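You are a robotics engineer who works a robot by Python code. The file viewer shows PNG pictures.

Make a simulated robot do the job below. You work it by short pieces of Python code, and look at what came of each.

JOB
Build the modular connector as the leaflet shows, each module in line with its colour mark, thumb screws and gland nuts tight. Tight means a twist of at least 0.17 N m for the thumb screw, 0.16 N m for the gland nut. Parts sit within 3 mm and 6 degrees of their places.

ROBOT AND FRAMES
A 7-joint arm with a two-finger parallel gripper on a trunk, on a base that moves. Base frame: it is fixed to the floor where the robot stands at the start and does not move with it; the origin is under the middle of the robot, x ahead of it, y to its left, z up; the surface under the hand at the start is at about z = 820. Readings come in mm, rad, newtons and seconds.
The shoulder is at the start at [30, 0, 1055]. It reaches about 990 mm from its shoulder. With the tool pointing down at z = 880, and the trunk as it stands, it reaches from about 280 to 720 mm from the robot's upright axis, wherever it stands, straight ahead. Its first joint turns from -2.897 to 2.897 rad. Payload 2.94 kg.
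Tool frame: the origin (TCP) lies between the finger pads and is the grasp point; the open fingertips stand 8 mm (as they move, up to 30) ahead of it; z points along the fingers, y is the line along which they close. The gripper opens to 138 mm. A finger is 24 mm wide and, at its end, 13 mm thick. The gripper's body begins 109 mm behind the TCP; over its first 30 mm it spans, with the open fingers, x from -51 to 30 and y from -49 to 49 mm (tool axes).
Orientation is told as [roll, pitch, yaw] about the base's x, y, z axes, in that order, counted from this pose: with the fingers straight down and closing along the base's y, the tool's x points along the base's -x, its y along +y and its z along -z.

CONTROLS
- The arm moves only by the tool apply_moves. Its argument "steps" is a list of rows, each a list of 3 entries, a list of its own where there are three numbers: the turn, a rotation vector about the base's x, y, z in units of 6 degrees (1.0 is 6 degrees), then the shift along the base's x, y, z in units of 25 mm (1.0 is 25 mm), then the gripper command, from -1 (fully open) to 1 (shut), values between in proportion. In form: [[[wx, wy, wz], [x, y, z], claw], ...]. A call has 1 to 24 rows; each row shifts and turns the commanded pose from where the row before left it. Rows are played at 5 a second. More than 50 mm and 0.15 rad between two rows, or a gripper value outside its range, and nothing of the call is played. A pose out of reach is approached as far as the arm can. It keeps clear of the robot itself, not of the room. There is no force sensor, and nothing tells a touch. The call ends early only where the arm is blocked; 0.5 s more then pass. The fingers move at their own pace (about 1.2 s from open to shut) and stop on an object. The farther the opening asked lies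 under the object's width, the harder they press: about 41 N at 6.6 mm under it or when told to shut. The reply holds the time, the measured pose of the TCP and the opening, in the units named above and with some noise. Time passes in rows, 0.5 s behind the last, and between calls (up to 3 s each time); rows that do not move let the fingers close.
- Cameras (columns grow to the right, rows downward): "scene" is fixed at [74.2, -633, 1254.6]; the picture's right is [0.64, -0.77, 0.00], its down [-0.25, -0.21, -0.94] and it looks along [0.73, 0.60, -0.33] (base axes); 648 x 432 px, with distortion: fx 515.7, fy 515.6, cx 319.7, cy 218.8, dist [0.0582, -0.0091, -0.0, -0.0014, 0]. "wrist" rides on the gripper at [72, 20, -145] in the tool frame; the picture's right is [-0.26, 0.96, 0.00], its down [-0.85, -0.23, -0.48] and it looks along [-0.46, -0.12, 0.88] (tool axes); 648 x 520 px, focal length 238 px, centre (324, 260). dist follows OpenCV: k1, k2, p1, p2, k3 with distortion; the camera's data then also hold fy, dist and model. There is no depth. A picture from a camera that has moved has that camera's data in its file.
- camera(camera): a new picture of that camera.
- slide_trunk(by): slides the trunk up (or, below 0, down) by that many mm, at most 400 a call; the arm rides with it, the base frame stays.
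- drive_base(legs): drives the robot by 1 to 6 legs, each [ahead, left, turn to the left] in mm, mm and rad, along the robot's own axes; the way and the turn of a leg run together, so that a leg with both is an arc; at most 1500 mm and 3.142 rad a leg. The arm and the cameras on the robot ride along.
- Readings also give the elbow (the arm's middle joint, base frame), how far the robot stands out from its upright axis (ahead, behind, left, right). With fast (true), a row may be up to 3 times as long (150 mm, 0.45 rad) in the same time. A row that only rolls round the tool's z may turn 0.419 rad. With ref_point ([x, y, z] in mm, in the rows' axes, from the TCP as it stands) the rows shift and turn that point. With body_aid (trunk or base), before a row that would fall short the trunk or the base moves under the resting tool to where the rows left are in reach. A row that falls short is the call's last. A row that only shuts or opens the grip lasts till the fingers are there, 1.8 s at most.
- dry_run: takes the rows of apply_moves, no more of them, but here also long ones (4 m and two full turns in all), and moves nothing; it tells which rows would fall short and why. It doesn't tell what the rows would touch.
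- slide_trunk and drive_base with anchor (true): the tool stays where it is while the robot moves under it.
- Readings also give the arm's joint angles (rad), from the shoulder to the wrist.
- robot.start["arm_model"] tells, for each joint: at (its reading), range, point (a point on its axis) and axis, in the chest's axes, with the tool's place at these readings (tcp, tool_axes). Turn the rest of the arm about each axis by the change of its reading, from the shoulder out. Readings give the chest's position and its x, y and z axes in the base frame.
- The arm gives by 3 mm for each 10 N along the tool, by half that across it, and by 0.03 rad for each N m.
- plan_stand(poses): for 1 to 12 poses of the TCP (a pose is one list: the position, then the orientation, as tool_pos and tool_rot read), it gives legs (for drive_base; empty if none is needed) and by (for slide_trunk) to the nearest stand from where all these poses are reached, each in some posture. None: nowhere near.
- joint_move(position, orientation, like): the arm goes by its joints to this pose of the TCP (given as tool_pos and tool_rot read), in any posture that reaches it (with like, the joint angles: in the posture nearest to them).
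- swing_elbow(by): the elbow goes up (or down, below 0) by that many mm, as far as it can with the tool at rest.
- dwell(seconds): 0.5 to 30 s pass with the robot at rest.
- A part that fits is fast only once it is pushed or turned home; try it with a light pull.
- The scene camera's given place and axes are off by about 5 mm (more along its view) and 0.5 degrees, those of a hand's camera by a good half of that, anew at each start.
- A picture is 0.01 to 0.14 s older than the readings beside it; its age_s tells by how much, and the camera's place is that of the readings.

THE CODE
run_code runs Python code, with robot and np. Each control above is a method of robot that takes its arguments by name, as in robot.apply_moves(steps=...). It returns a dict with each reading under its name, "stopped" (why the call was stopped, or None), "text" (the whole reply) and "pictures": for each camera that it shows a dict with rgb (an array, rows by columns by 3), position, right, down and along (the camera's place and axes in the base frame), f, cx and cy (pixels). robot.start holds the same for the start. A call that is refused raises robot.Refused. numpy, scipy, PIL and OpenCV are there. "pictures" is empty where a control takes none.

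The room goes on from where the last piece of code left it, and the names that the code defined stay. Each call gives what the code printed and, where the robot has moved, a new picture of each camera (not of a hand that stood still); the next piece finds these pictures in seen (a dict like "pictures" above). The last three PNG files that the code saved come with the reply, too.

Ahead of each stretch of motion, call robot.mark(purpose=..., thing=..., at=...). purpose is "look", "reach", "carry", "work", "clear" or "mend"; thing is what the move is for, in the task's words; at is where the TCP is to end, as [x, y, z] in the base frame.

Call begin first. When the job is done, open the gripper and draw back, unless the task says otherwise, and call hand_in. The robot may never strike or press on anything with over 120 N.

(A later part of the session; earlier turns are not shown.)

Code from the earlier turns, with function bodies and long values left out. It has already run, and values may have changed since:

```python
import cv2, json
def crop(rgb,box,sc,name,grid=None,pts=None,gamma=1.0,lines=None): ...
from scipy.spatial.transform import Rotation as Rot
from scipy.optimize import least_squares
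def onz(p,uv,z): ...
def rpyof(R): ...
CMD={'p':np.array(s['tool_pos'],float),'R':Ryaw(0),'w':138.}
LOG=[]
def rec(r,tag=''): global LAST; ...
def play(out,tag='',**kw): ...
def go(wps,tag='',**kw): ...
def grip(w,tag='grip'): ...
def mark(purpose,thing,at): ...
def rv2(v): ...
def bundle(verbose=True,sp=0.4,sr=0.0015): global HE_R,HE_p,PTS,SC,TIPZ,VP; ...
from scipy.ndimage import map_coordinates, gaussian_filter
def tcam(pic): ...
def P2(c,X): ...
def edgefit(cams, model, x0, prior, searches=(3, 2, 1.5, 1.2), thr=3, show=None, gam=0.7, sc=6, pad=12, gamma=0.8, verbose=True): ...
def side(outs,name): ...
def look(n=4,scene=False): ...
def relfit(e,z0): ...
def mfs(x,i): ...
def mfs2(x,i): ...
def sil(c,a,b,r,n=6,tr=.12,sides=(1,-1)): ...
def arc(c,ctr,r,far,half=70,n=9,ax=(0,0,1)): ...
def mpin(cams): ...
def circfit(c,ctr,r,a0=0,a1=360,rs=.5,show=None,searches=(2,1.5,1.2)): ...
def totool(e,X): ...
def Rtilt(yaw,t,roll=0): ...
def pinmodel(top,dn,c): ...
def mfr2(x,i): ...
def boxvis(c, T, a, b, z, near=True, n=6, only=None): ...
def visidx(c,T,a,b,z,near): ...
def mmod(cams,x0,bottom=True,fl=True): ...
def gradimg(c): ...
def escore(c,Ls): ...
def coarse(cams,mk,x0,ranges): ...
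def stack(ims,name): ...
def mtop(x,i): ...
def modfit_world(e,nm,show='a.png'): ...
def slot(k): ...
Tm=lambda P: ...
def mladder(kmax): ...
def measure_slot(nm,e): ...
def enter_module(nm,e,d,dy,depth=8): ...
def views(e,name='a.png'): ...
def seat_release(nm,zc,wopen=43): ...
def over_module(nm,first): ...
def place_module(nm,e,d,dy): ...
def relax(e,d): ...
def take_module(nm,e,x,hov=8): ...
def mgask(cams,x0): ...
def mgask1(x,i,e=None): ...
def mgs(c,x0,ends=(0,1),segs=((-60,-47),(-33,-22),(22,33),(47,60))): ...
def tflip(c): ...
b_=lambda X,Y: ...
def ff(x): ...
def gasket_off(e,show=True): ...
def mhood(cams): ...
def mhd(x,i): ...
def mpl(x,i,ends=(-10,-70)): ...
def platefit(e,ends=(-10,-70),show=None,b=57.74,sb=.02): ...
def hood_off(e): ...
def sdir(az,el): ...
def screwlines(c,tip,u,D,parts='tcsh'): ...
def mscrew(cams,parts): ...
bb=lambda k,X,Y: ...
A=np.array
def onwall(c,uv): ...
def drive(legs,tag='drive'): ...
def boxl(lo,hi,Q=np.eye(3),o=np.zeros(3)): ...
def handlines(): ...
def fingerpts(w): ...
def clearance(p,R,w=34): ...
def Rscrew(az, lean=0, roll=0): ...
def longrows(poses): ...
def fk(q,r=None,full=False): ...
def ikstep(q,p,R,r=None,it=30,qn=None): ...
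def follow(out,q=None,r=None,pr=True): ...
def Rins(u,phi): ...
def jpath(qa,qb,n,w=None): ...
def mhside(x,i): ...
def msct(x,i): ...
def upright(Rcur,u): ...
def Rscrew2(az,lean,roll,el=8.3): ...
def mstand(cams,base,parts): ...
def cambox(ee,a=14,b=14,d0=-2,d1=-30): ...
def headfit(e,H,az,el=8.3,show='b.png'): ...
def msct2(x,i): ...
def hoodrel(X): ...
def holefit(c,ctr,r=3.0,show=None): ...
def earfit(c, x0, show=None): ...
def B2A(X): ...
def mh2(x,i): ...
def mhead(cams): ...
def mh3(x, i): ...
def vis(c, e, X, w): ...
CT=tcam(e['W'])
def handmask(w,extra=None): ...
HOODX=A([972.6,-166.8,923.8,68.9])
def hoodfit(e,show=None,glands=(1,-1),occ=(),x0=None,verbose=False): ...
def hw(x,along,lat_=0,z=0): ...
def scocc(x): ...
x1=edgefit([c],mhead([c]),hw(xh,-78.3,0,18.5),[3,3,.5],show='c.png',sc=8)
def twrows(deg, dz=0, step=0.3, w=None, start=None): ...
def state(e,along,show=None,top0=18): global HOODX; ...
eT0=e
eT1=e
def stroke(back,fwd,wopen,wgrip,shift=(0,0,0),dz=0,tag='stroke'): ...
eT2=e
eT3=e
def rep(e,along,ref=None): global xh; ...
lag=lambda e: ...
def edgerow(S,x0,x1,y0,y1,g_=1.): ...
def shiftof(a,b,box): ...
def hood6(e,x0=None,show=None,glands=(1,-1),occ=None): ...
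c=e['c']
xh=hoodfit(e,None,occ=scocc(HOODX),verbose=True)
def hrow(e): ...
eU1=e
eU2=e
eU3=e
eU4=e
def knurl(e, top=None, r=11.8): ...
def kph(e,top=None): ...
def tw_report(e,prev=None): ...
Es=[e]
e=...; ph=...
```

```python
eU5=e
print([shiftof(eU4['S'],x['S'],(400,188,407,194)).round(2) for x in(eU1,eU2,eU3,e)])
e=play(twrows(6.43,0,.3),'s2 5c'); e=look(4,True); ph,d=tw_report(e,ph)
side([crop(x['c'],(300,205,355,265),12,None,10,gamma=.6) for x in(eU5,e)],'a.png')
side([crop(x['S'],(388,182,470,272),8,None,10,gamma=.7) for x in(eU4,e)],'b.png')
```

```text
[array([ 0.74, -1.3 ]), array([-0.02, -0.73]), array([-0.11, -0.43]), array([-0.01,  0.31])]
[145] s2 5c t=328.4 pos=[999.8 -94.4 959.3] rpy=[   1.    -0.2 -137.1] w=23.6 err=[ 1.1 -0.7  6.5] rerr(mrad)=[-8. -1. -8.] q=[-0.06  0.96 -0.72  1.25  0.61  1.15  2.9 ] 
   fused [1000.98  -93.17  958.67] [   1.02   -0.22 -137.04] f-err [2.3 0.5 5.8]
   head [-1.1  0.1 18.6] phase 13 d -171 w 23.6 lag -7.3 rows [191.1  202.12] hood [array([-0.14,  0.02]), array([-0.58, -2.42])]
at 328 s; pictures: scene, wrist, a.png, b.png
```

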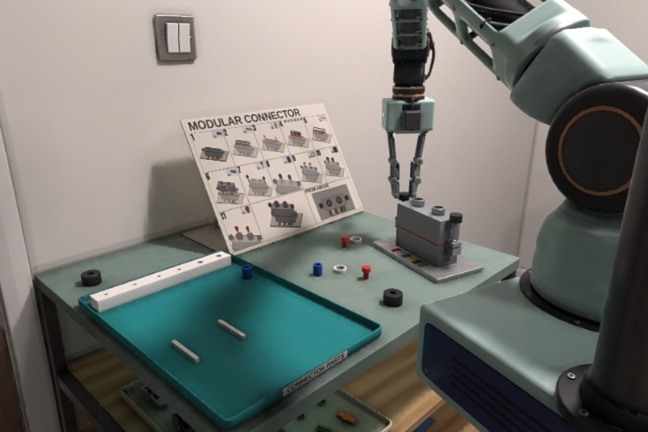

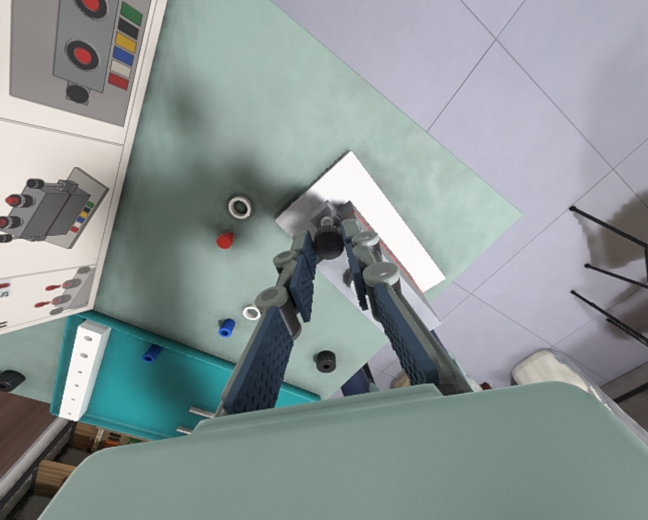

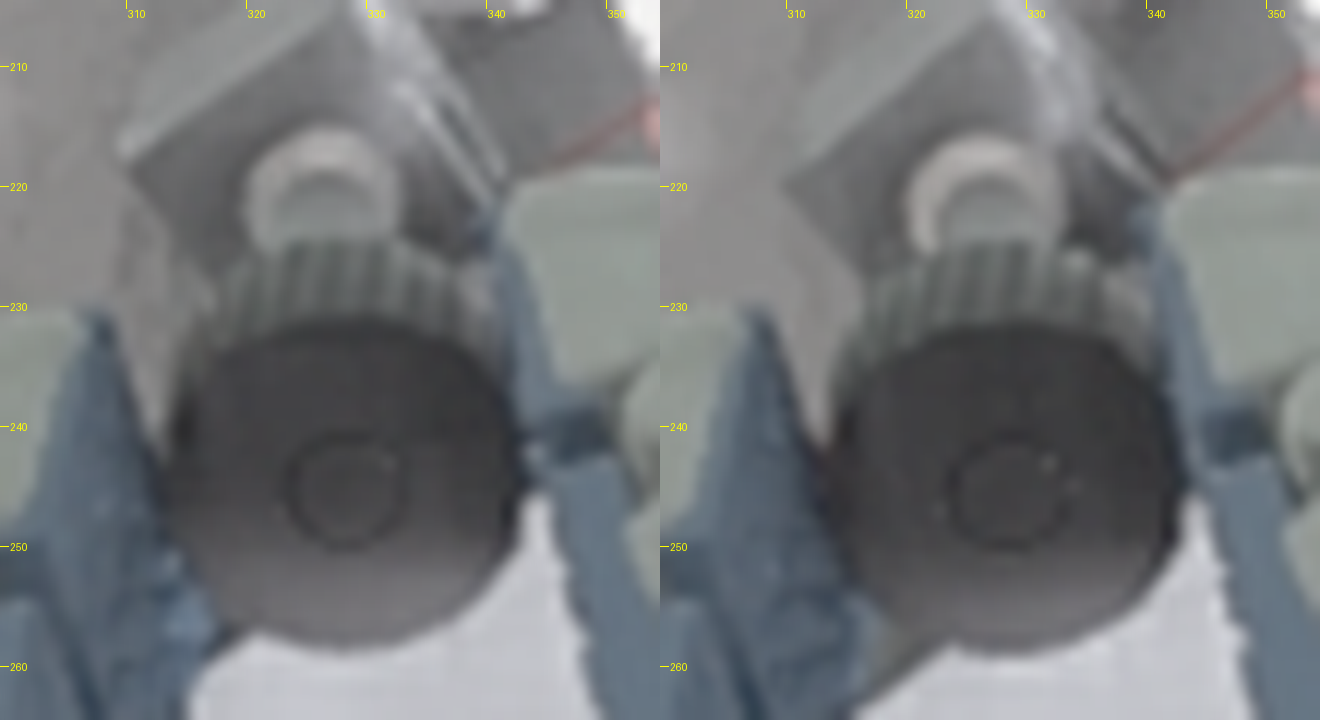

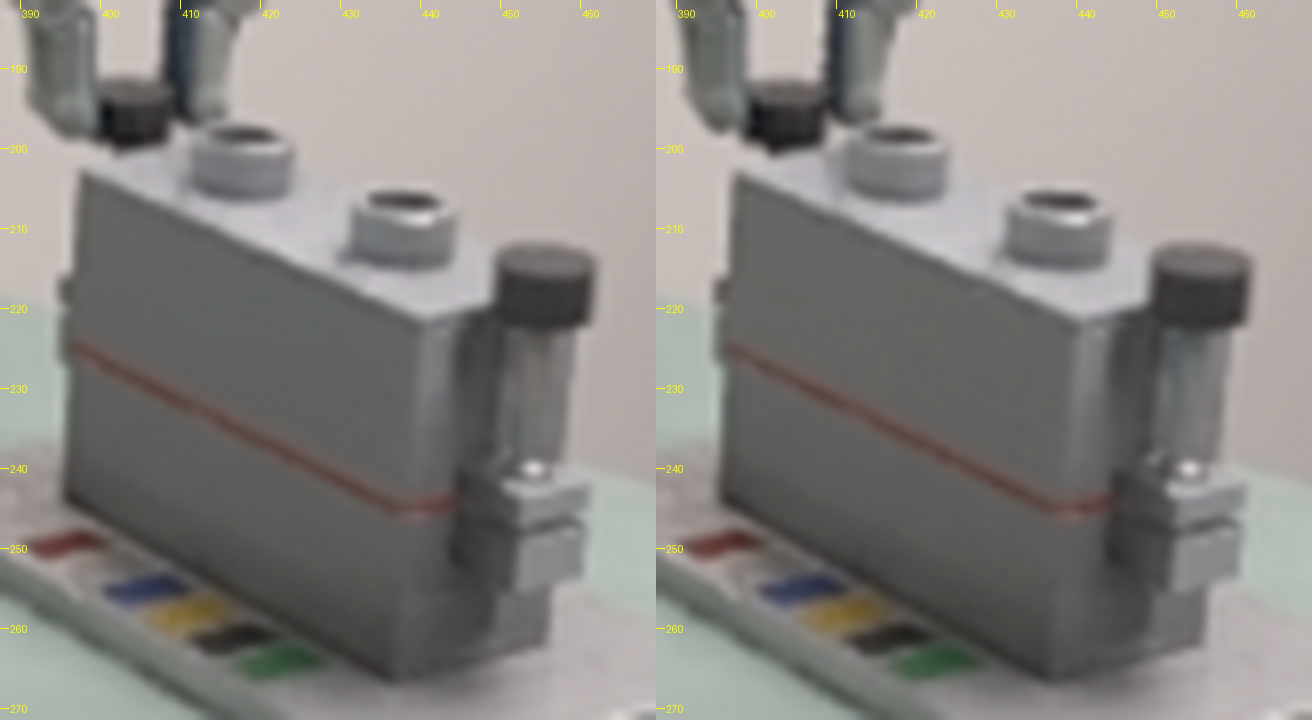

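```python
print([l for l in e['r']['text'].split('\n') if 'allow' in l])
eU6=e
def relrot(ea,eb):
    # rotation of the hand between two wrist pictures, from features of the far surroundings (mrad about tool axes)
    ga,gb=[cv2.cvtColor(x['W']['rgb'].astype(np.uint8),cv2.COLOR_RGB2GRAY) for x in(ea,eb)]
    m=(1-handmask(max(ea['w'],eb['w'],34)))*255; cv2.circle(m,(328,240),28,0,-1)
    pa=cv2.goodFeaturesToTrack(ga,400,.02,6,mask=m).reshape(-1,2)
    Xa=A([onz(ea['c'],p,830) for p in pa]); ok=(Xa[:,0]>400)&(Xa[:,0]<1090)&(Xa[:,1]>-270)&(Xa[:,1]<120)
    pa=pa[ok];Xa=Xa[ok]; g0=P2(eb['c'],Xa).astype(np.float32)
    pb,s_,_=cv2.calcOpticalFlowPyrLK(ga,gb,pa.reshape(-1,1,2),g0.reshape(-1,1,2).copy(),winSize=(11,11),maxLevel=1,flags=cv2.OPTFLOW_USE_INITIAL_FLOW)
    pb=pb.reshape(-1,2); k=s_.ravel()==1; T=totool(ea,Xa[k]); pb=pb[k]
    x0=np.r_[Rot.from_matrix(ea['fR'].T@eb['fR']).as_rotvec(),(eb['fp']-ea['fp'])@ea['fR']]
    f=lambda x:np.r_[(P2(CT,(T-x[3:])@rv2(x[:3]))-pb).ravel()/.15,(x[:2]-x0[:2])/.003,(x[3:]-x0[3:])/.7]
    so=least_squares(f,x0,loss='cauchy',x_scale=[.001]*3+[.2]*3); return so.x[:3]*1000,so.x[3:],int((np.abs(so.fun)<2).sum()/2)
print(relrot(eU5,eU6),np.radians(6.43)*1000)
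e=grip(10,'squeeze'); e=look(4,True); ph,d=tw_report(e,ph); eU7=e; print(relrot(eU6,e))
e=play(twrows(6.43,0,.3),'s2 5d'); e=look(4,True); ph,d=tw_report(e,ph); print(relrot(eU7,e))
print([l for l in e['r']['text'].split('\n') if 'allow' in l])
side([crop(x['c'],(300,205,355,265),10,None,10,gamma=.6) for x in(eU6,eU7,e)],'a.png')
```

```text
["joints allow a turn about the tool's z of: [0.175, -6.283]"]
(array([  0.91,  -1.76, 116.59]), array([0.69, 0.03, 0.51]), 20) 112.22467090323539
[146] squeeze t=328.9 pos=[999.8 -94.5 959.3] rpy=[   1.    -0.1 -137.2] w=23.6 err=[ 1.1 -0.8  6.5] rerr(mrad)=[ -7.  -2. -10.] q=[-0.06  0.96 -0.72  1.25  0.61  1.15  2.9 ] 
   fused [1000.94  -93.27  958.69] [   1.04   -0.11 -137.13] f-err [2.3 0.4 5.9]
   head [-1.2  0.2 18.7] phase 24 d 12 w 23.6 lag -9.0 rows [191.09 202.08] hood [array([-0.15,  0.02]), array([ 0.11, -4.78])]
(array([-1.57,  1.68,  3.4 ]), array([ 0.01, -0.09,  0.01]), 48)
[147] s2 5d t=329.5 pos=[999.8 -94.7 959.3] rpy=[   1.    -0.1 -143.2] w=23.1 err=[ 1.1 -1.   6.5] rerr(mrad)=[-7. -1. -2.] q=[-0.07  0.97 -0.74  1.25  0.63  1.16  2.99] 
   fused [1000.8   -93.38  958.76] [   0.97   -0.09 -143.14] f-err [2.1 0.3 5.9]
   head [-0.9  0.2 18.7] phase -169 d 166 w 23.1 lag -1.6 rows [191.06 202.1 ] hood [array([-0.14,  0.02]), array([-1.15, -2.37])]
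(array([ -4.16,  -4.53, 102.38]), array([ 0.21, -0.02, -0.79]), 26)
["joints allow a turn about the tool's z of: [0.175, -6.283]"]
at 329 s; pictures: scene, wrist, a.png
```

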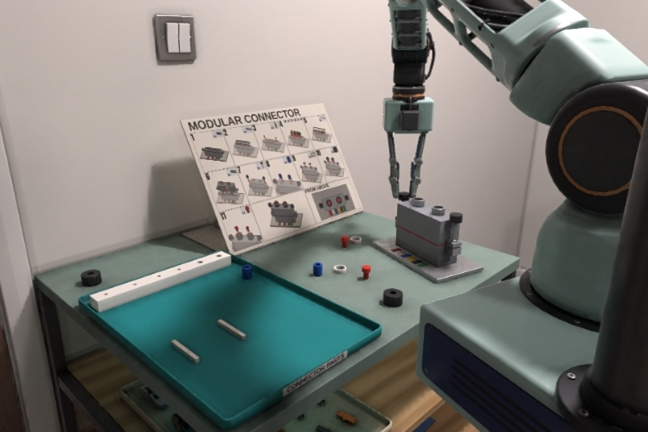

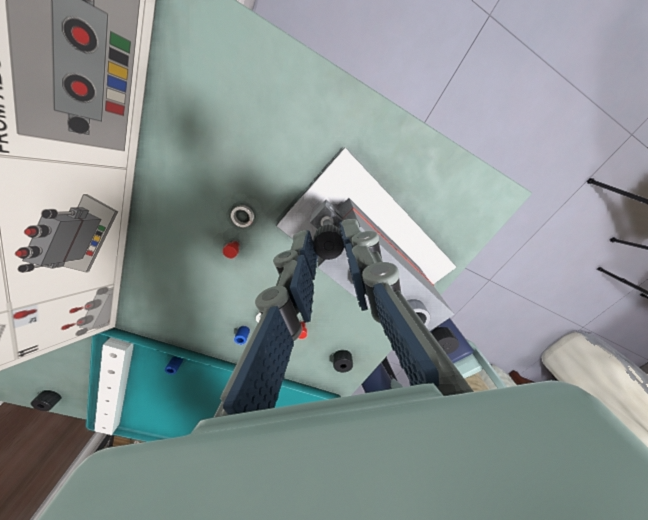

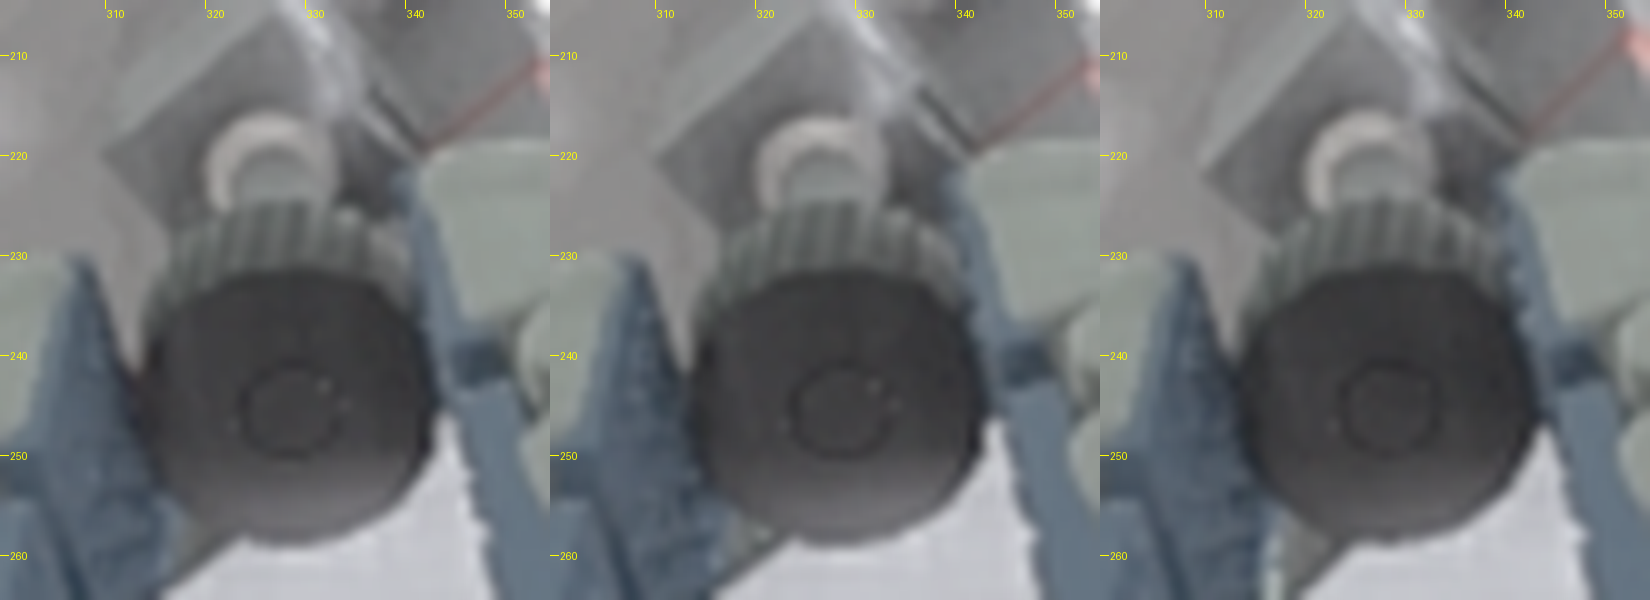

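```python
eU8=e
p_=CMD['p'].copy(); R_=CMD['R'].copy()
mark('clear','thumb screw',e['fp']+[0,0,20])
e=play([(p_,R_,32)],'rel s2'); e=look(4,True); print(relrot(eU8,e),lag(eU8),lag(e),np.round(hrow(e),2))
eU9=e
cS1=LOG[126]['cp'].copy(); RS1=LOG[126]['cR'].copy(); print(cS1,LOG[127]['cp'],p_)
# way over the glands, the wrist winding back meanwhile
pS=cS1+[.2,0,.8]; RS=rv2(RS1[:,2]*np.radians(-350))@RS1
yaw0=np.degrees(rpyof(R_)[2]); tot=213-yaw0; print(tot)
```

```text
[148] rel s2 t=330.1 pos=[1001.   -92.7  959.9] rpy=[   1.    -0.1 -143.2] w=32.5 err=[2.3 1.  7.1] rerr(mrad)=[-7. -1. -2.] q=[-0.07  0.97 -0.74  1.25  0.63  1.16  2.99] 
   fused [1000.52  -92.53  959.28] [   1.     -0.07 -143.17] f-err [1.8 1.2 6.4]
(array([ 0.25, -0.33,  2.62]), array([-0.19, -1.09,  0.4 ]), 36) -1.564268780266482 -2.0940711477663276 [191.09 202.76]
[ 940.72 -240.65  953.9 ] [ 940.72 -240.65  954.5 ] [998.67 -93.71 952.84]
356.0470995835628
at 330 s; pictures: scene, wrist
```

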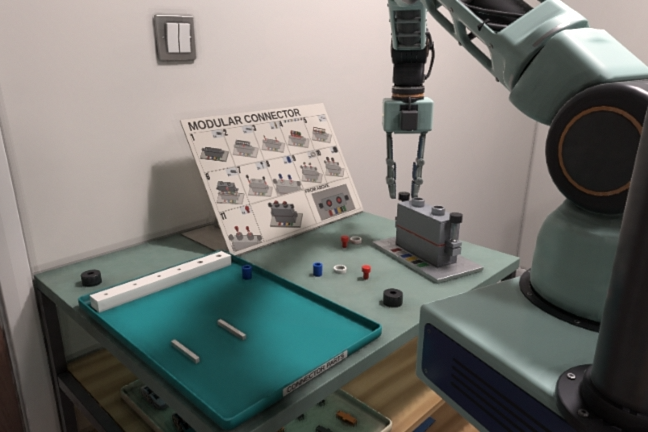

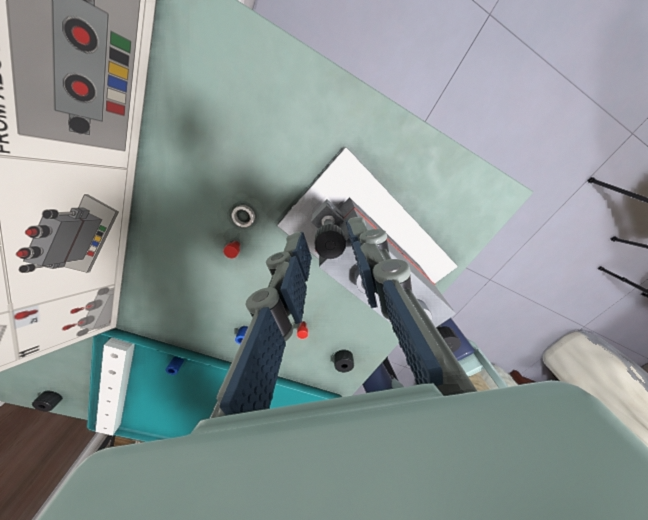

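```python
def spinpath(pts,deg,w=None,v=35,step=.36,Rend=None):
    # polyline through pts while the hand rolls by deg (counter-clockwise from above for deg>0)
    P=np.vstack([CMD['p']]+[A(p,float) for p in pts]); d=np.r_[0,np.cumsum(np.linalg.norm(np.diff(P,axis=0),axis=1))]
    n=max(int(np.ceil(d[-1]/v))+2,int(np.ceil(abs(np.radians(deg))/step))+1)
    out=[]; z=CMD['R'][:,2]
    wts=np.ones(n); wts[0]=wts[-1]=.5; sa=np.cumsum(wts)/wts.sum()
    for j in range(1,n+1):
        s=(1-np.cos(np.pi*j/n))/2*.6+.4*j/n
        ss=np.clip(s*d[-1]+np.linspace(-4,4,5),0,d[-1]) if j<n else A([d[-1]])
        p=A([np.interp(ss,d,P[:,a]).mean() for a in range(3)])
        out.append((p,rv2(-z*np.radians(deg)*sa[j-1])@CMD['R'],CMD['w'] if w is None else w))
    return out
t1=hw(HOODX,-78.3,0,33.5)
err=A([3.3,1.0,5.0])
pS=t1-err
mark('reach','thumb screw',t1)
o=spinpath([p_+[0,0,24],pS+[0,0,24],pS+[0,0,16]],243,w=33)
for p,R,w in o: print(p.round(0),round(np.degrees(rpyof(R)[2])))
try: e=play(o,'over s1')
except robot.Refused as ex: print('refused',ex); raise
e=look(4,True); c=e['c']
xh=hoodfit(e,'b.png',occ=scocc(HOODX),verbose=True); print('axis in tool',totool(e,hw(xh,-78.3,0,0)))
x1=edgefit([c],mhead([c]),hw(xh,-78.3,0,14.5),[3,3,.5],show='c.png',sc=8); print('head top',totool(e,x1))
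```

```text
[999. -94. 960.] -133
[999. -94. 971.] -113
[ 996. -101.  977.] -92
[ 990. -116.  977.] -72
[ 983. -133.  977.] -52
[ 976. -151.  977.] -32
[ 969. -169.  977.] -11
[ 962. -187.  976.] 9
[ 956. -204.  976.] 29
[ 950. -219.  976.] 49
[ 945. -231.  976.] 70
[ 941. -240.  975.] 90
[ 941. -241.  968.] 100
refused row 1 steps farther than a row can; nothing moved
Traceback (most recent call last):
  File "code155", line 19, in <module>
    try: e=play(o,'over s1')
           ~~~~^^^^^^^^^^^^^
  File "code9", line 49, in play
    r=robot.apply_moves(steps=torows(o),**kw)
Refused: row 1 steps farther than a row can; nothing moved
at 330 s; pictures: scene, wrist
```

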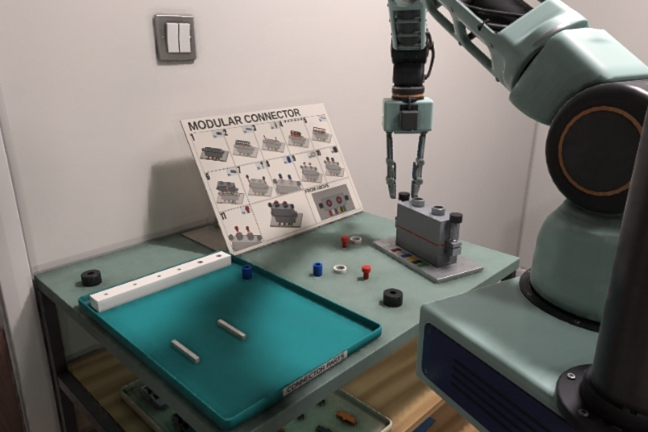

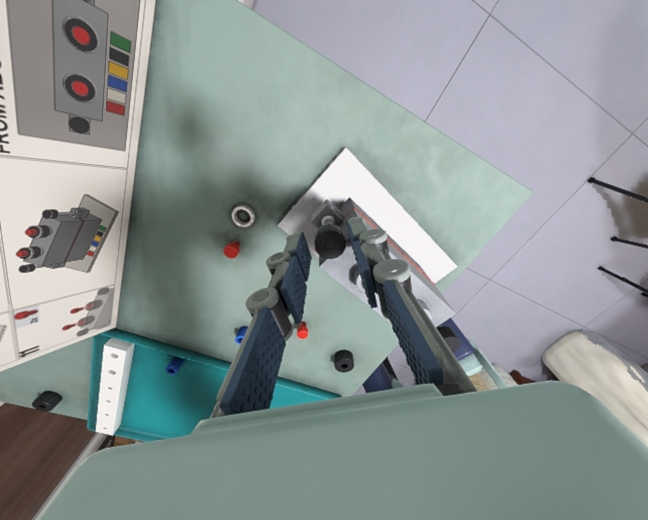

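```python
o=spinpath([p_+[0,0,24],pS+[0,0,24],pS+[0,0,16]],230,w=33,step=.146); print(len(o))
e=play(o[:14],'to s1'); e=play(o[14:],'over s1')
e=look(4,True); c=e['c']
xh=hoodfit(e,'b.png',occ=scocc(HOODX),verbose=True); print('axis in tool',totool(e,hw(xh,-78.3,0,0)))
x1=edgefit([c],mhead([c]),hw(xh,-78.3,0,14.5),[3,3,.5],show='c.png',sc=8); print('head top',totool(e,x1))
```

```text
29
[149] to s1 t=333.4 pos=[ 976.6 -156.3  984.9] rpy=[  0.3  -1.1 -32.3] w=32.5 err=[ 2.2 -0.6  8.3] rerr(mrad)=[  1. -11.  -3.] q=[ 0.12  0.66 -0.37  1.56  0.25  0.96  1.19] 
[150] over s1 t=336.8 pos=[ 942.1 -242.6  974.8] rpy=[ 0.   0.1 86.5] w=32.5 err=[ 1.  -1.7  6.5] rerr(mrad)=[ 5.  9. -8.] q=[ 0.53  0.47  0.09  1.89 -0.06  0.79 -0.73] 
   fused [ 942.5  -241.77  974.35] [ 0.04  0.04 86.55] f-err [ 1.4 -0.9  6.1]
fit [ 972.71 -166.63  923.86   68.81] sd [0.08 0.26 0.29 0.08] rms px 0.27
axis in tool [-2.29 -1.8  50.49]
fit [ 943.79 -240.55  938.39] sd [0.11 0.2  0.46] rms px 0.35
head top [-1.32 -1.24 35.96]
at 337 s; pictures: scene, wrist, b.png, c.png
```

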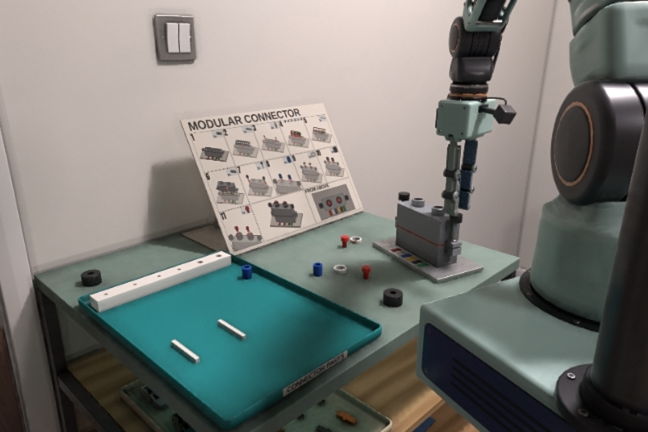

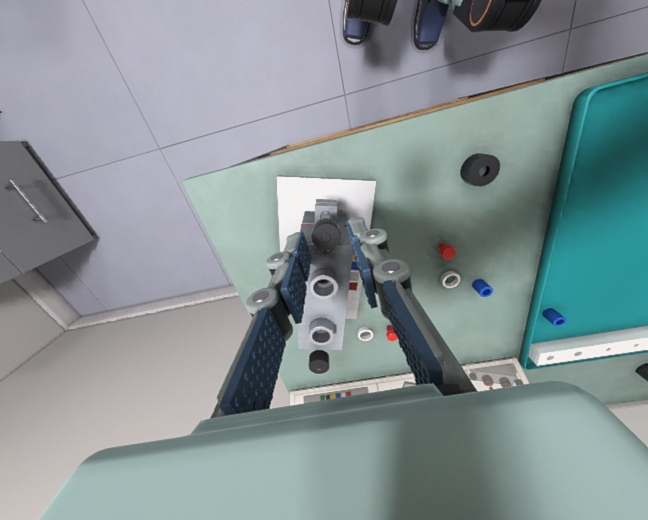

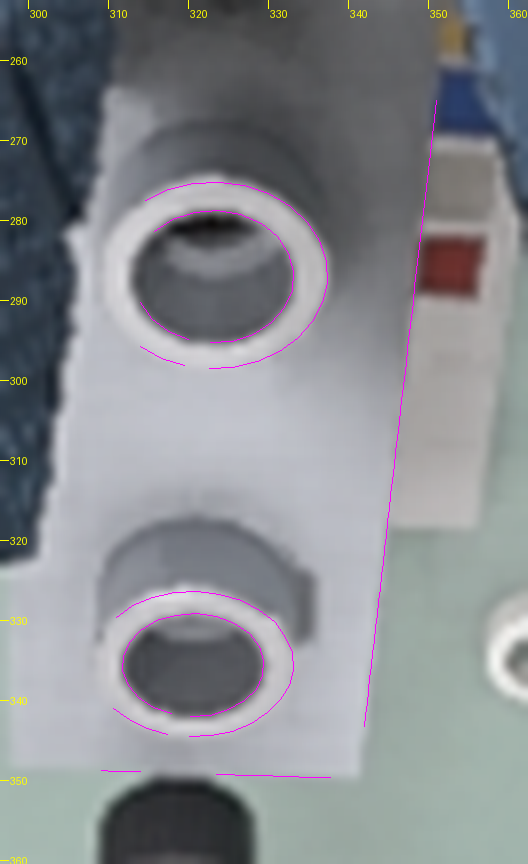

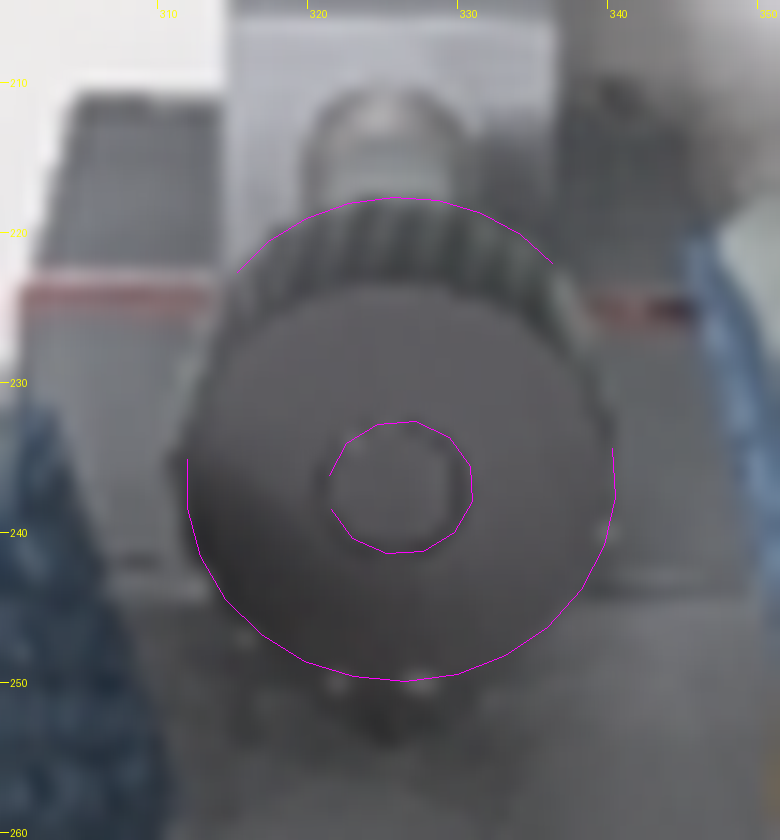

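```python
CMD['p']=CMD['p']+[0,0,4]; LAST['cp']=CMD['p'].copy()
def hrow(e): return edgerow(e['S'],454,457,206,214,1.5),edgerow(e['S'],454,457,218,224,1.5)
pc=CMD['p']+e['fR']@A([-1.6,-1.4,17.3])
e=go([(pc+[0,0,10],None,None,10),(pc,None,None,10)],'on s1')
mark('work','thumb screw',t1)
e=grip(10,'grip s1'); e=look(4,True); xh=state(e,-78.3); ph,d=tw_report(e); eV=[e]
def steptest(deg,dz=0):
    e=play(twrows(deg,dz,.3),'turn'); e=look(4,True); ph,d=tw_report(e); eV.append(e)
    e=play(twrows(6.43,0,.3),'test'); e=look(4,True); ph,d=tw_report(e,ph); eV.append(e)
    return e,d
e,d=steptest(85,.2)
if abs(d)<60: e,d=steptest(52,.1)
side([crop(x['c'],(300,210,355,265),6,None,10,gamma=.6) for x in eV],'a.png')
```

```text
[151] on s1 t=338.0 pos=[ 944.1 -239.3  957.4] rpy=[ 0.   0.1 86.5] w=32.5 err=[1.5 0.  2.4] rerr(mrad)=[ 6.  9. -9.] q=[ 0.53  0.5   0.08  1.89 -0.06  0.75 -0.73] 
[152] grip s1 t=338.7 pos=[ 944.  -239.3  957.3] rpy=[ 0.   0.1 86.5] w=24.1 err=[1.4 0.  2.3] rerr(mrad)=[ 6.  9. -9.] q=[ 0.53  0.5   0.08  1.89 -0.06  0.75 -0.73] 
   fused [ 944.79 -238.86  956.94] [ 0.02  0.03 86.43] f-err [2.2 0.5 1.9]
   hood top in tool [-0.44  0.1  32.89] hood [ 973.   -165.42  924.05   68.81] yaw lag(mrad) vision -6.7 fused -9.2 cmd above hood 31.2
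   head [ 0.4  0.3 18.2] phase 39 d None w 24.1 lag -9.2 rows [206.24 220.58] hood [array([-0.2 ,  0.04]), array([ 0.44, -0.61])]
[153] turn t=340.3 pos=[ 945.  -240.9  957.3] rpy=[-0.2 -0.9  1.5] w=24.1 err=[ 2.4 -1.5  2.5] rerr(mrad)=[ 5. -6. -7.] q=[ 0.23  0.51 -0.28  1.9   0.18  0.74  0.56] 
   fused [ 945.02 -240.74  956.72] [-0.13 -0.87  1.56] f-err [ 2.4 -1.4  1.9]
   head [ 0.4  0.1 18.3] phase 17 d None w 24.1 lag -6.9 rows [212.07 223.13] hood [array([-0.24,  0.05]), array([-0.13,  0.07])]
[154] test t=340.9 pos=[ 945.  -240.9  957.3] rpy=[-0.1 -0.9 -4.9] w=24.1 err=[ 2.4 -1.5  2.5] rerr(mrad)=[ 4. -7. -7.] q=[ 0.21  0.51 -0.3   1.9   0.2   0.75  0.66] 
   fused [ 944.05 -239.82  957.38] [-0.07 -0.87 -4.86] f-err [ 1.5 -0.5  2.6]
   head [ 0.5  0.1 18.2] phase 13 d -4 w 24.1 lag -6.7 rows [212.2  222.98] hood [array([-0.23,  0.05]), array([-0.3 ,  0.11])]
[155] turn t=342.3 pos=[ 943.4 -238.8  957. ] rpy=[  0.3  -0.8 -56.8] w=23.9 err=[0.8 0.6 2.3] rerr(mrad)=[-2. -3. -6.] q=[ 0.03  0.56 -0.52  1.9   0.36  0.78  1.44] 
   fused [ 943.05 -238.5   956.64] [  0.35  -0.92 -56.89] f-err [0.5 0.9 1.9]
   head [-1.5 -0.1 18.2] phase -47 d None w 23.9 lag -7.2 rows [209.34 215.03] hood [array([-0.23,  0.08]), array([-0.23, -4.67])]
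[156] test t=342.8 pos=[ 943.7 -239.1  957.1] rpy=[  0.3  -1.  -63.1] w=23.3 err=[1.1 0.3 2.4] rerr(mrad)=[-6. -4. -4.] q=[ 0.02  0.56 -0.55  1.89  0.38  0.79  1.53] 
   fused [ 943.18 -239.03  956.43] [  0.31  -0.95 -63.12] f-err [0.6 0.3 1.7]
   head [-1.1 -0.  18.4] phase 125 d 173 w 23.3 lag -3.7 rows [208.64 217.99] hood [array([-0.25,  0.08]), array([ 0.14, -0.67])]
at 343 s; pictures: scene, wrist, a.png
```

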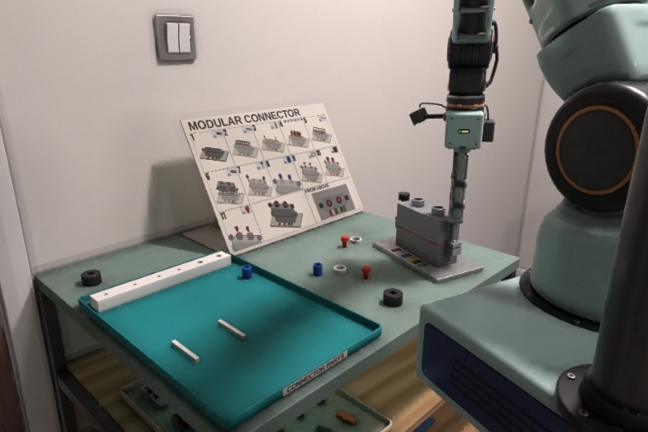

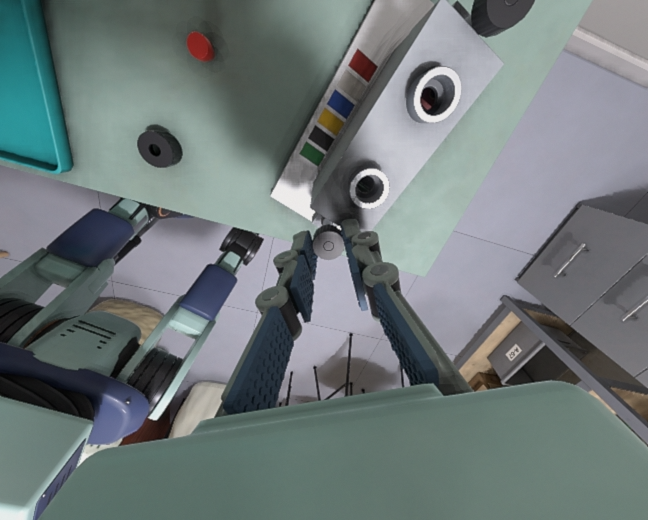

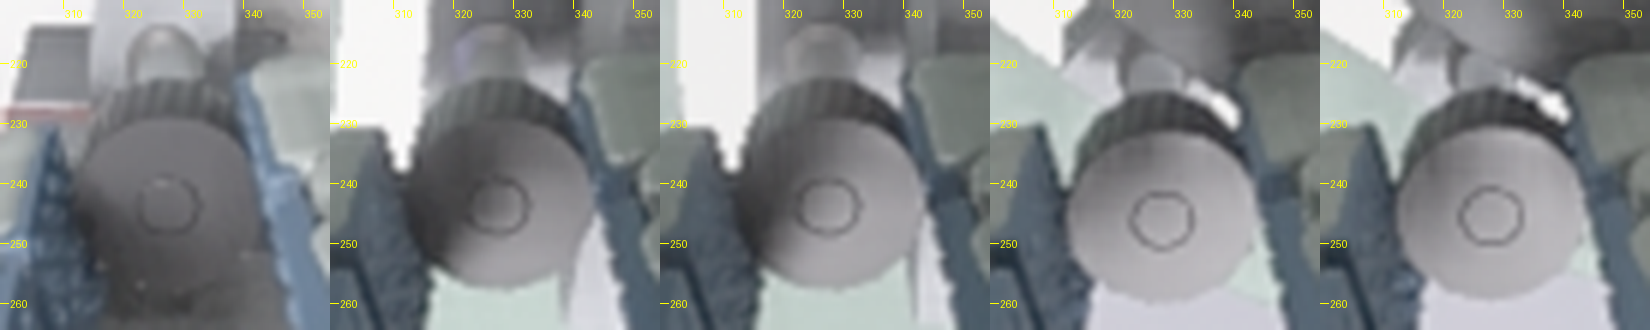

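```python
eW0=e
p_=CMD['p'].copy(); R_=CMD['R'].copy()
e=go([(p_+[0,0,7],None,None,4)],'pull s1'); e=look(4,True); ph,d=tw_report(e,ph); xh=state(e,-78.3); _=state(eW0,-78.3)
print([shiftof(eW0['S'],e['S'],bx).round(2) for bx in[(413,196,427,206),(425,262,470,282),(374,238,400,256)]])
side([crop(x['c'],(295,200,360,265),12,None,10,gamma=.6) for x in(eW0,e)],'a.png')
```

```text
[157] pull s1 t=343.9 pos=[ 945.8 -239.1  960.3] rpy=[  0.2  -0.7 -63.3] w=23.3 err=[ 3.2  0.3 -1.4] rerr(mrad)=[-2. -1. -6.] q=[ 0.02  0.56 -0.55  1.89  0.37  0.8   1.53] 
   fused [ 945.39 -238.22  960.09] [  0.29  -0.77 -63.21] f-err [ 2.8  1.1 -1.6]
   head [-1.   0.  18.4] phase 151 d 112 w 23.3 lag -5.3 rows [207.29 236.61] hood [array([-0.49, -0.67]), array([0.02, 0.06])]
   hood top in tool [-0.93  0.73 35.3 ] hood [ 974.27 -165.72  924.81   69.49] yaw lag(mrad) vision -14.8 fused -5.3 cmd above hood 37.9
   hood top in tool [-0.46  0.6  33.17] hood [ 972.58 -166.55  923.28   68.85] yaw lag(mrad) vision -2.0 fused -3.7 cmd above hood 30.9
[array([-0.26, -0.8 ]), array([ 0.4 , -1.55]), array([ 0.03, -0.19])]
at 344 s; pictures: scene, wrist, a.png
```

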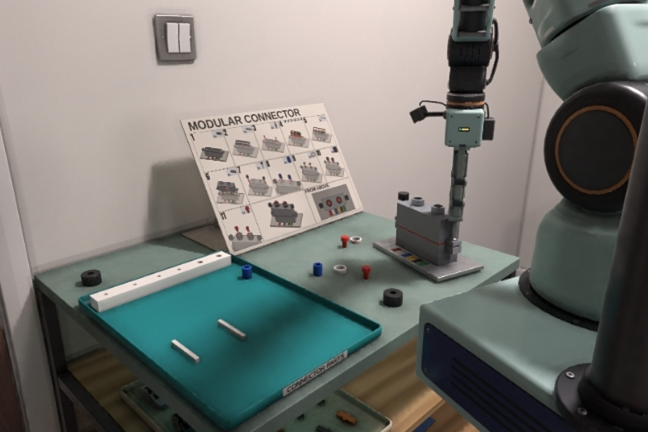

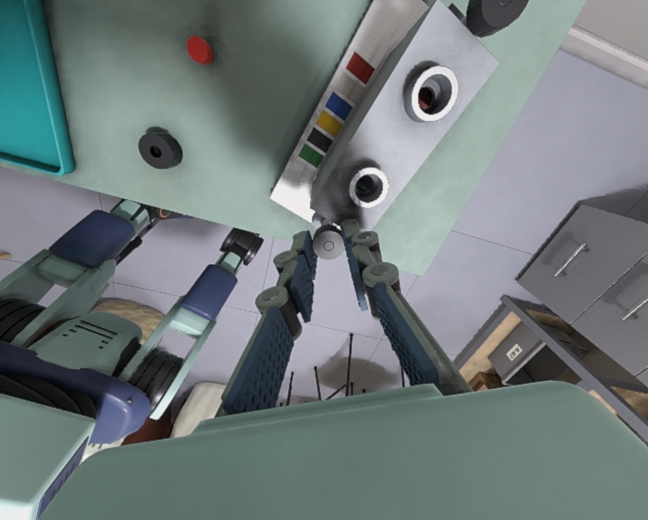

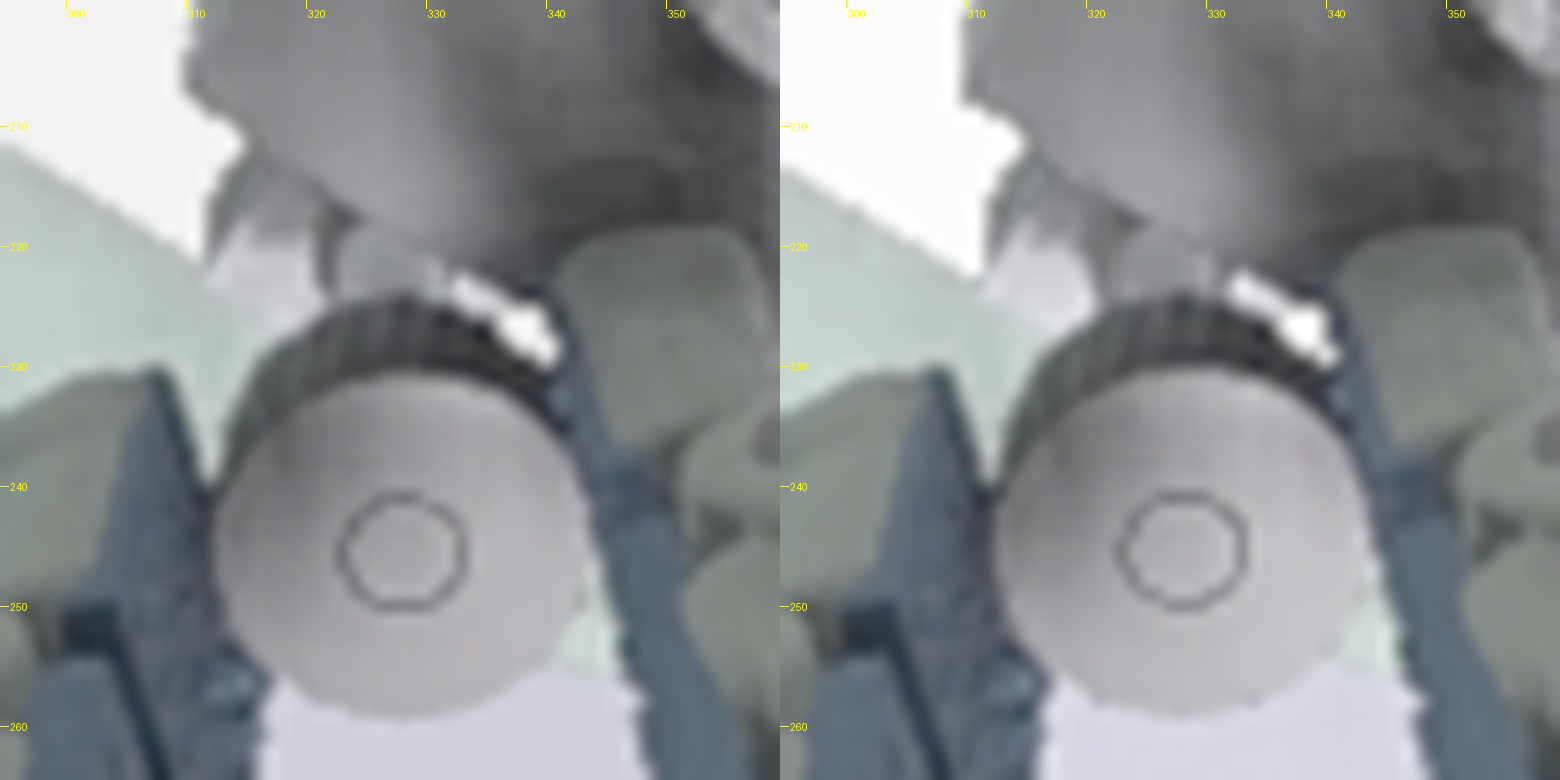

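```python
e=go([(p_,None,None,3),(p_+[0,0,-8],None,None,4)],'press s1'); e=look(4,True); ph,d=tw_report(e,ph); xh=state(e,-78.3)
print([shiftof(eW0['S'],e['S'],bx).round(2) for bx in[(413,196,427,206),(425,262,470,282),(374,238,400,256)]])
side([crop(x['c'],(295,200,360,265),12,None,10,gamma=.6) for x in(eW0,e)],'a.png')
```

```text
[158] press s1 t=345.3 pos=[ 944.8 -240.4  958.8] rpy=[  0.6  -0.7 -63.3] w=23.3 err=[ 2.2 -1.  12.1] rerr(mrad)=[ 1. -7. -7.] q=[ 0.02  0.56 -0.55  1.89  0.38  0.78  1.53] 
   fused [ 944.33 -240.69  957.92] [  0.58  -0.81 -63.28] f-err [ 1.7 -1.3 11.2]
   head [-1.  -0.  18.4] phase 143 d -8 w 23.3 lag -6.5 rows [208.63 174.82] hood [array([0.06, 0.09]), array([ 0.64, -0.77])]
   hood top in tool [-0.44  0.55 33.41] hood [ 973.19 -167.86  924.52   69.31] yaw lag(mrad) vision -12.9 fused -6.5 cmd above hood 22.9
[array([0.24, 0.01]), array([ 0.46, -0.04]), array([0.18, 0.06])]
at 345 s; pictures: scene, wrist, a.png
```

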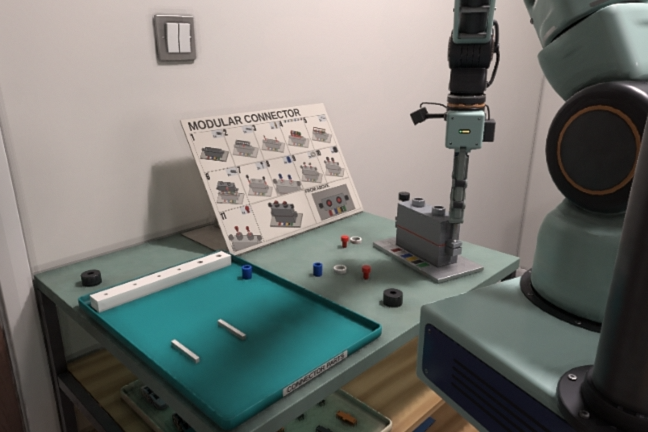

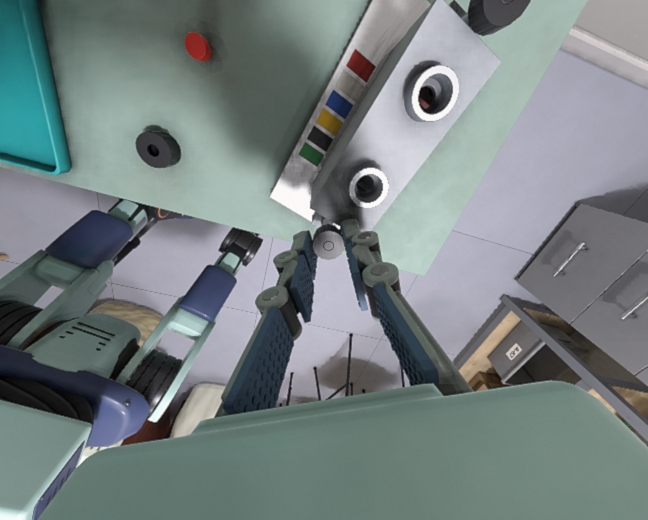

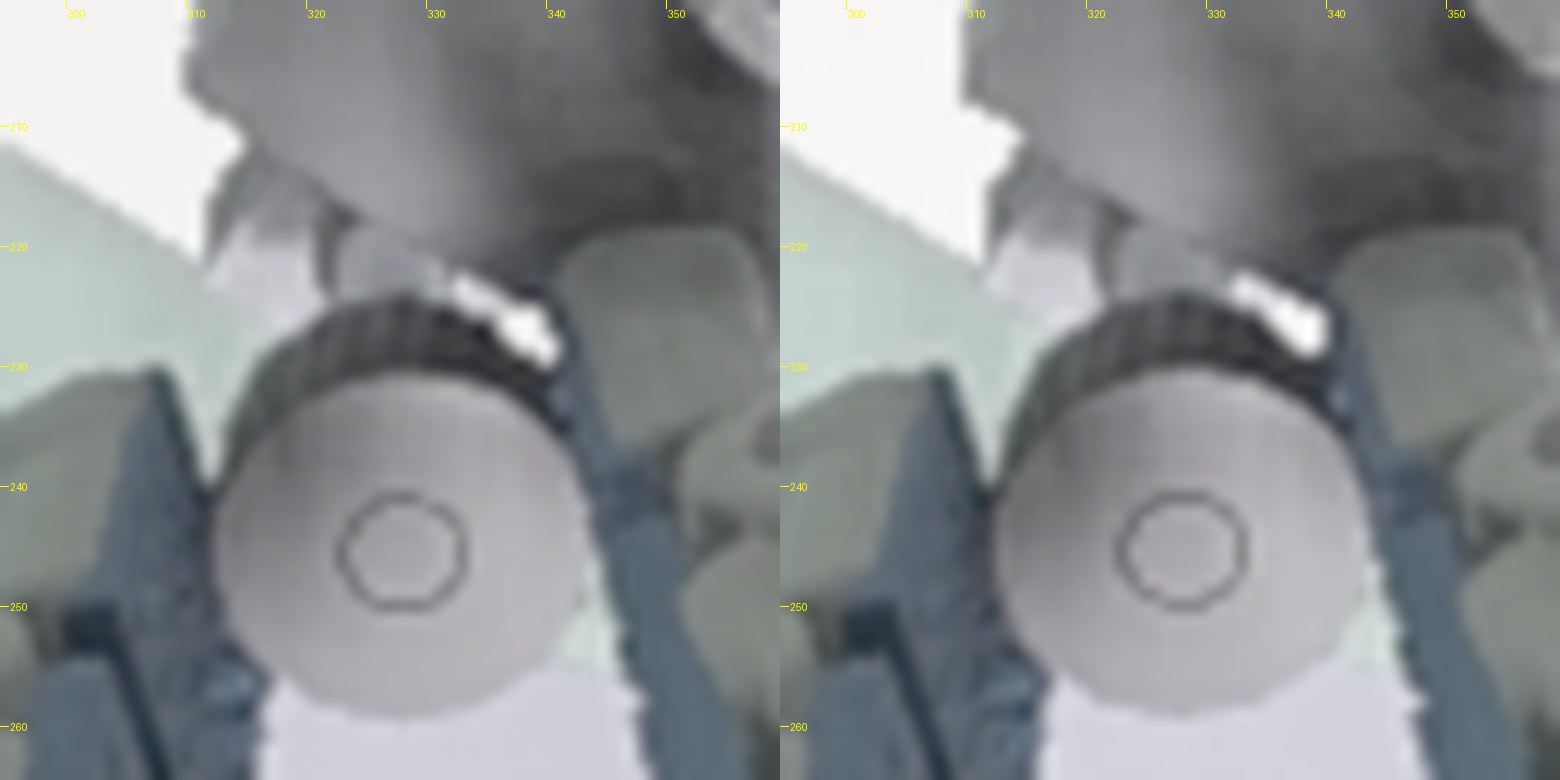

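```python
mark('clear','thumb screw',e['fp']+[0,0,25])
e=play([(p_+[0,0,-4],R_,10),(p_,R_,10),(p_,R_,33)],'rel s1'); e=look(4,True); eX=e
xh=hoodfit(e,None,occ=scocc(HOODX),verbose=True); print(hood6(e))
print(PTS)
def tiles(X,idx,name,half=24,sc=7,gamma=.8,scene=True):
    ims=[]
    for k in idx:
        c=LOG[k]['c']; u=P2(c,A([X]))[0]
        ims.append(crop(c,(u[0]-half,u[1]-half,u[0]+half,u[1]+half),sc,None,10,gamma=gamma))
    if scene:
        S=LOG[idx[0]]['S']; u=P2(S,A([X]))[0]; ims.append(crop(S,(u[0]-14,u[1]-14,u[0]+14,u[1]+14),12,None,10,gamma=gamma))
    side(ims,name)
tiles([777,-50,835],[113,131,127,109],'a.png')
tiles([809,-74,826],[113,131,127,109],'b.png')
tiles([815,-131,835],[113,131,127,109],'c.png')
```

```text
[159] rel s1 t=346.4 pos=[ 945.6 -239.   957.9] rpy=[  0.6  -0.7 -63.3] w=33.0 err=[3.  0.4 3.2] rerr(mrad)=[ 1. -7. -7.] q=[ 0.01  0.56 -0.55  1.9   0.38  0.79  1.53] 
   fused [ 945.15 -238.37  957.96] [  0.69  -0.79 -63.29] f-err [2.6 1.  3.3]
fit [ 973.78 -166.82  923.97   69.26] sd [0.03 0.03 0.09 0.04] rms px 0.33
fit [ 973.79 -166.81  923.99   69.23   -0.1    -0.2 ] sd [0.04 0.03 0.1  0.05 0.1  0.12] rms px 0.32
[ 973.79 -166.81  923.99   69.23   -0.1    -0.2 ]
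{'bar1': array([451.51, 140.39, 845.13]), 'bar2': array([501.31, 136.22, 845.02]), 'bar3': array([546.13, 132.39, 844.94]), 'bar4': array([585.86, 128.73, 845.07]), 'bar5': array([631.08, 125.08, 844.96]), 'bar6': array([672.68, 121.16, 845.19]), 'black': array([604.38, -98.59, 855.4 ]), 'blue1': array([669.19,  37.12, 847.15]), 'blue2': array([769.89, -50.55, 842.79]), 'blueM': array([798.  ,  30.67, 852.21]), 'ear': array([ 944.58, -240.02,  874.7 ]), 'ear2': array([1002.04,  -94.5 ,  874.  ]), 'frame h1': array([438.1 ,   1.44, 839.1 ]), 'frame h2': array([550.6 ,  -8.52, 838.95]), 'gask1': array([422.49, -95.22, 833.63]), 'gask2': array([425.67, -50.69, 834.66]), 'gask3': array([553.78, -61.14, 833.81]), 'gland1': array([482.83,  72.52, 886.79]), 'gland2': array([542.51,  66.57, 887.1 ]), 'green': array([754.48,  51.27, 852.3 ]), 'hood c1': array([445.68,  50.95, 871.87]), 'hood c2': array([450.67, 100.87, 871.25]), 'hood c3': array([577.15,  39.94, 871.21]), 'hood ear1': array([435.78,  76.62, 833.2 ]), 'mgreen': array([ 920.02, -192.26,  830.58]), 'mred': array([ 950.41, -112.95,  830.77]), 'nut1': array([ 768.71, -219.04,  839.97]), 'nut2': array([479.72, 245.07, 841.19]), 'pin1': array([ 536.78, -116.84,  853.63]), 'pin2': array([528.78, 242.86, 850.82]), 'plate1': array([ 881.58, -243.99,  829.1 ]), 'plate2': array([956.04, -50.4 , 828.68]), 'plate3': array([ 989.21, -285.57,  829.6 ]), 'plug1': array([ 815.11, -131.09,  844.84]), 'plug2': array([911.06,  -7.79, 844.42]), 'redM': array([862.02, -85.04, 852.31]), 'ring1': array([809.25, -74.25, 828.51]), 'ring2': array([952.3 ,  -8.41, 828.45]), 'white': array([634.03,  50.64, 856.43]), 'yellow': array([ 550.41, -181.15,  856.11])}
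at 346 s; pictures: scene, wrist, a.png, b.png, c.png
```

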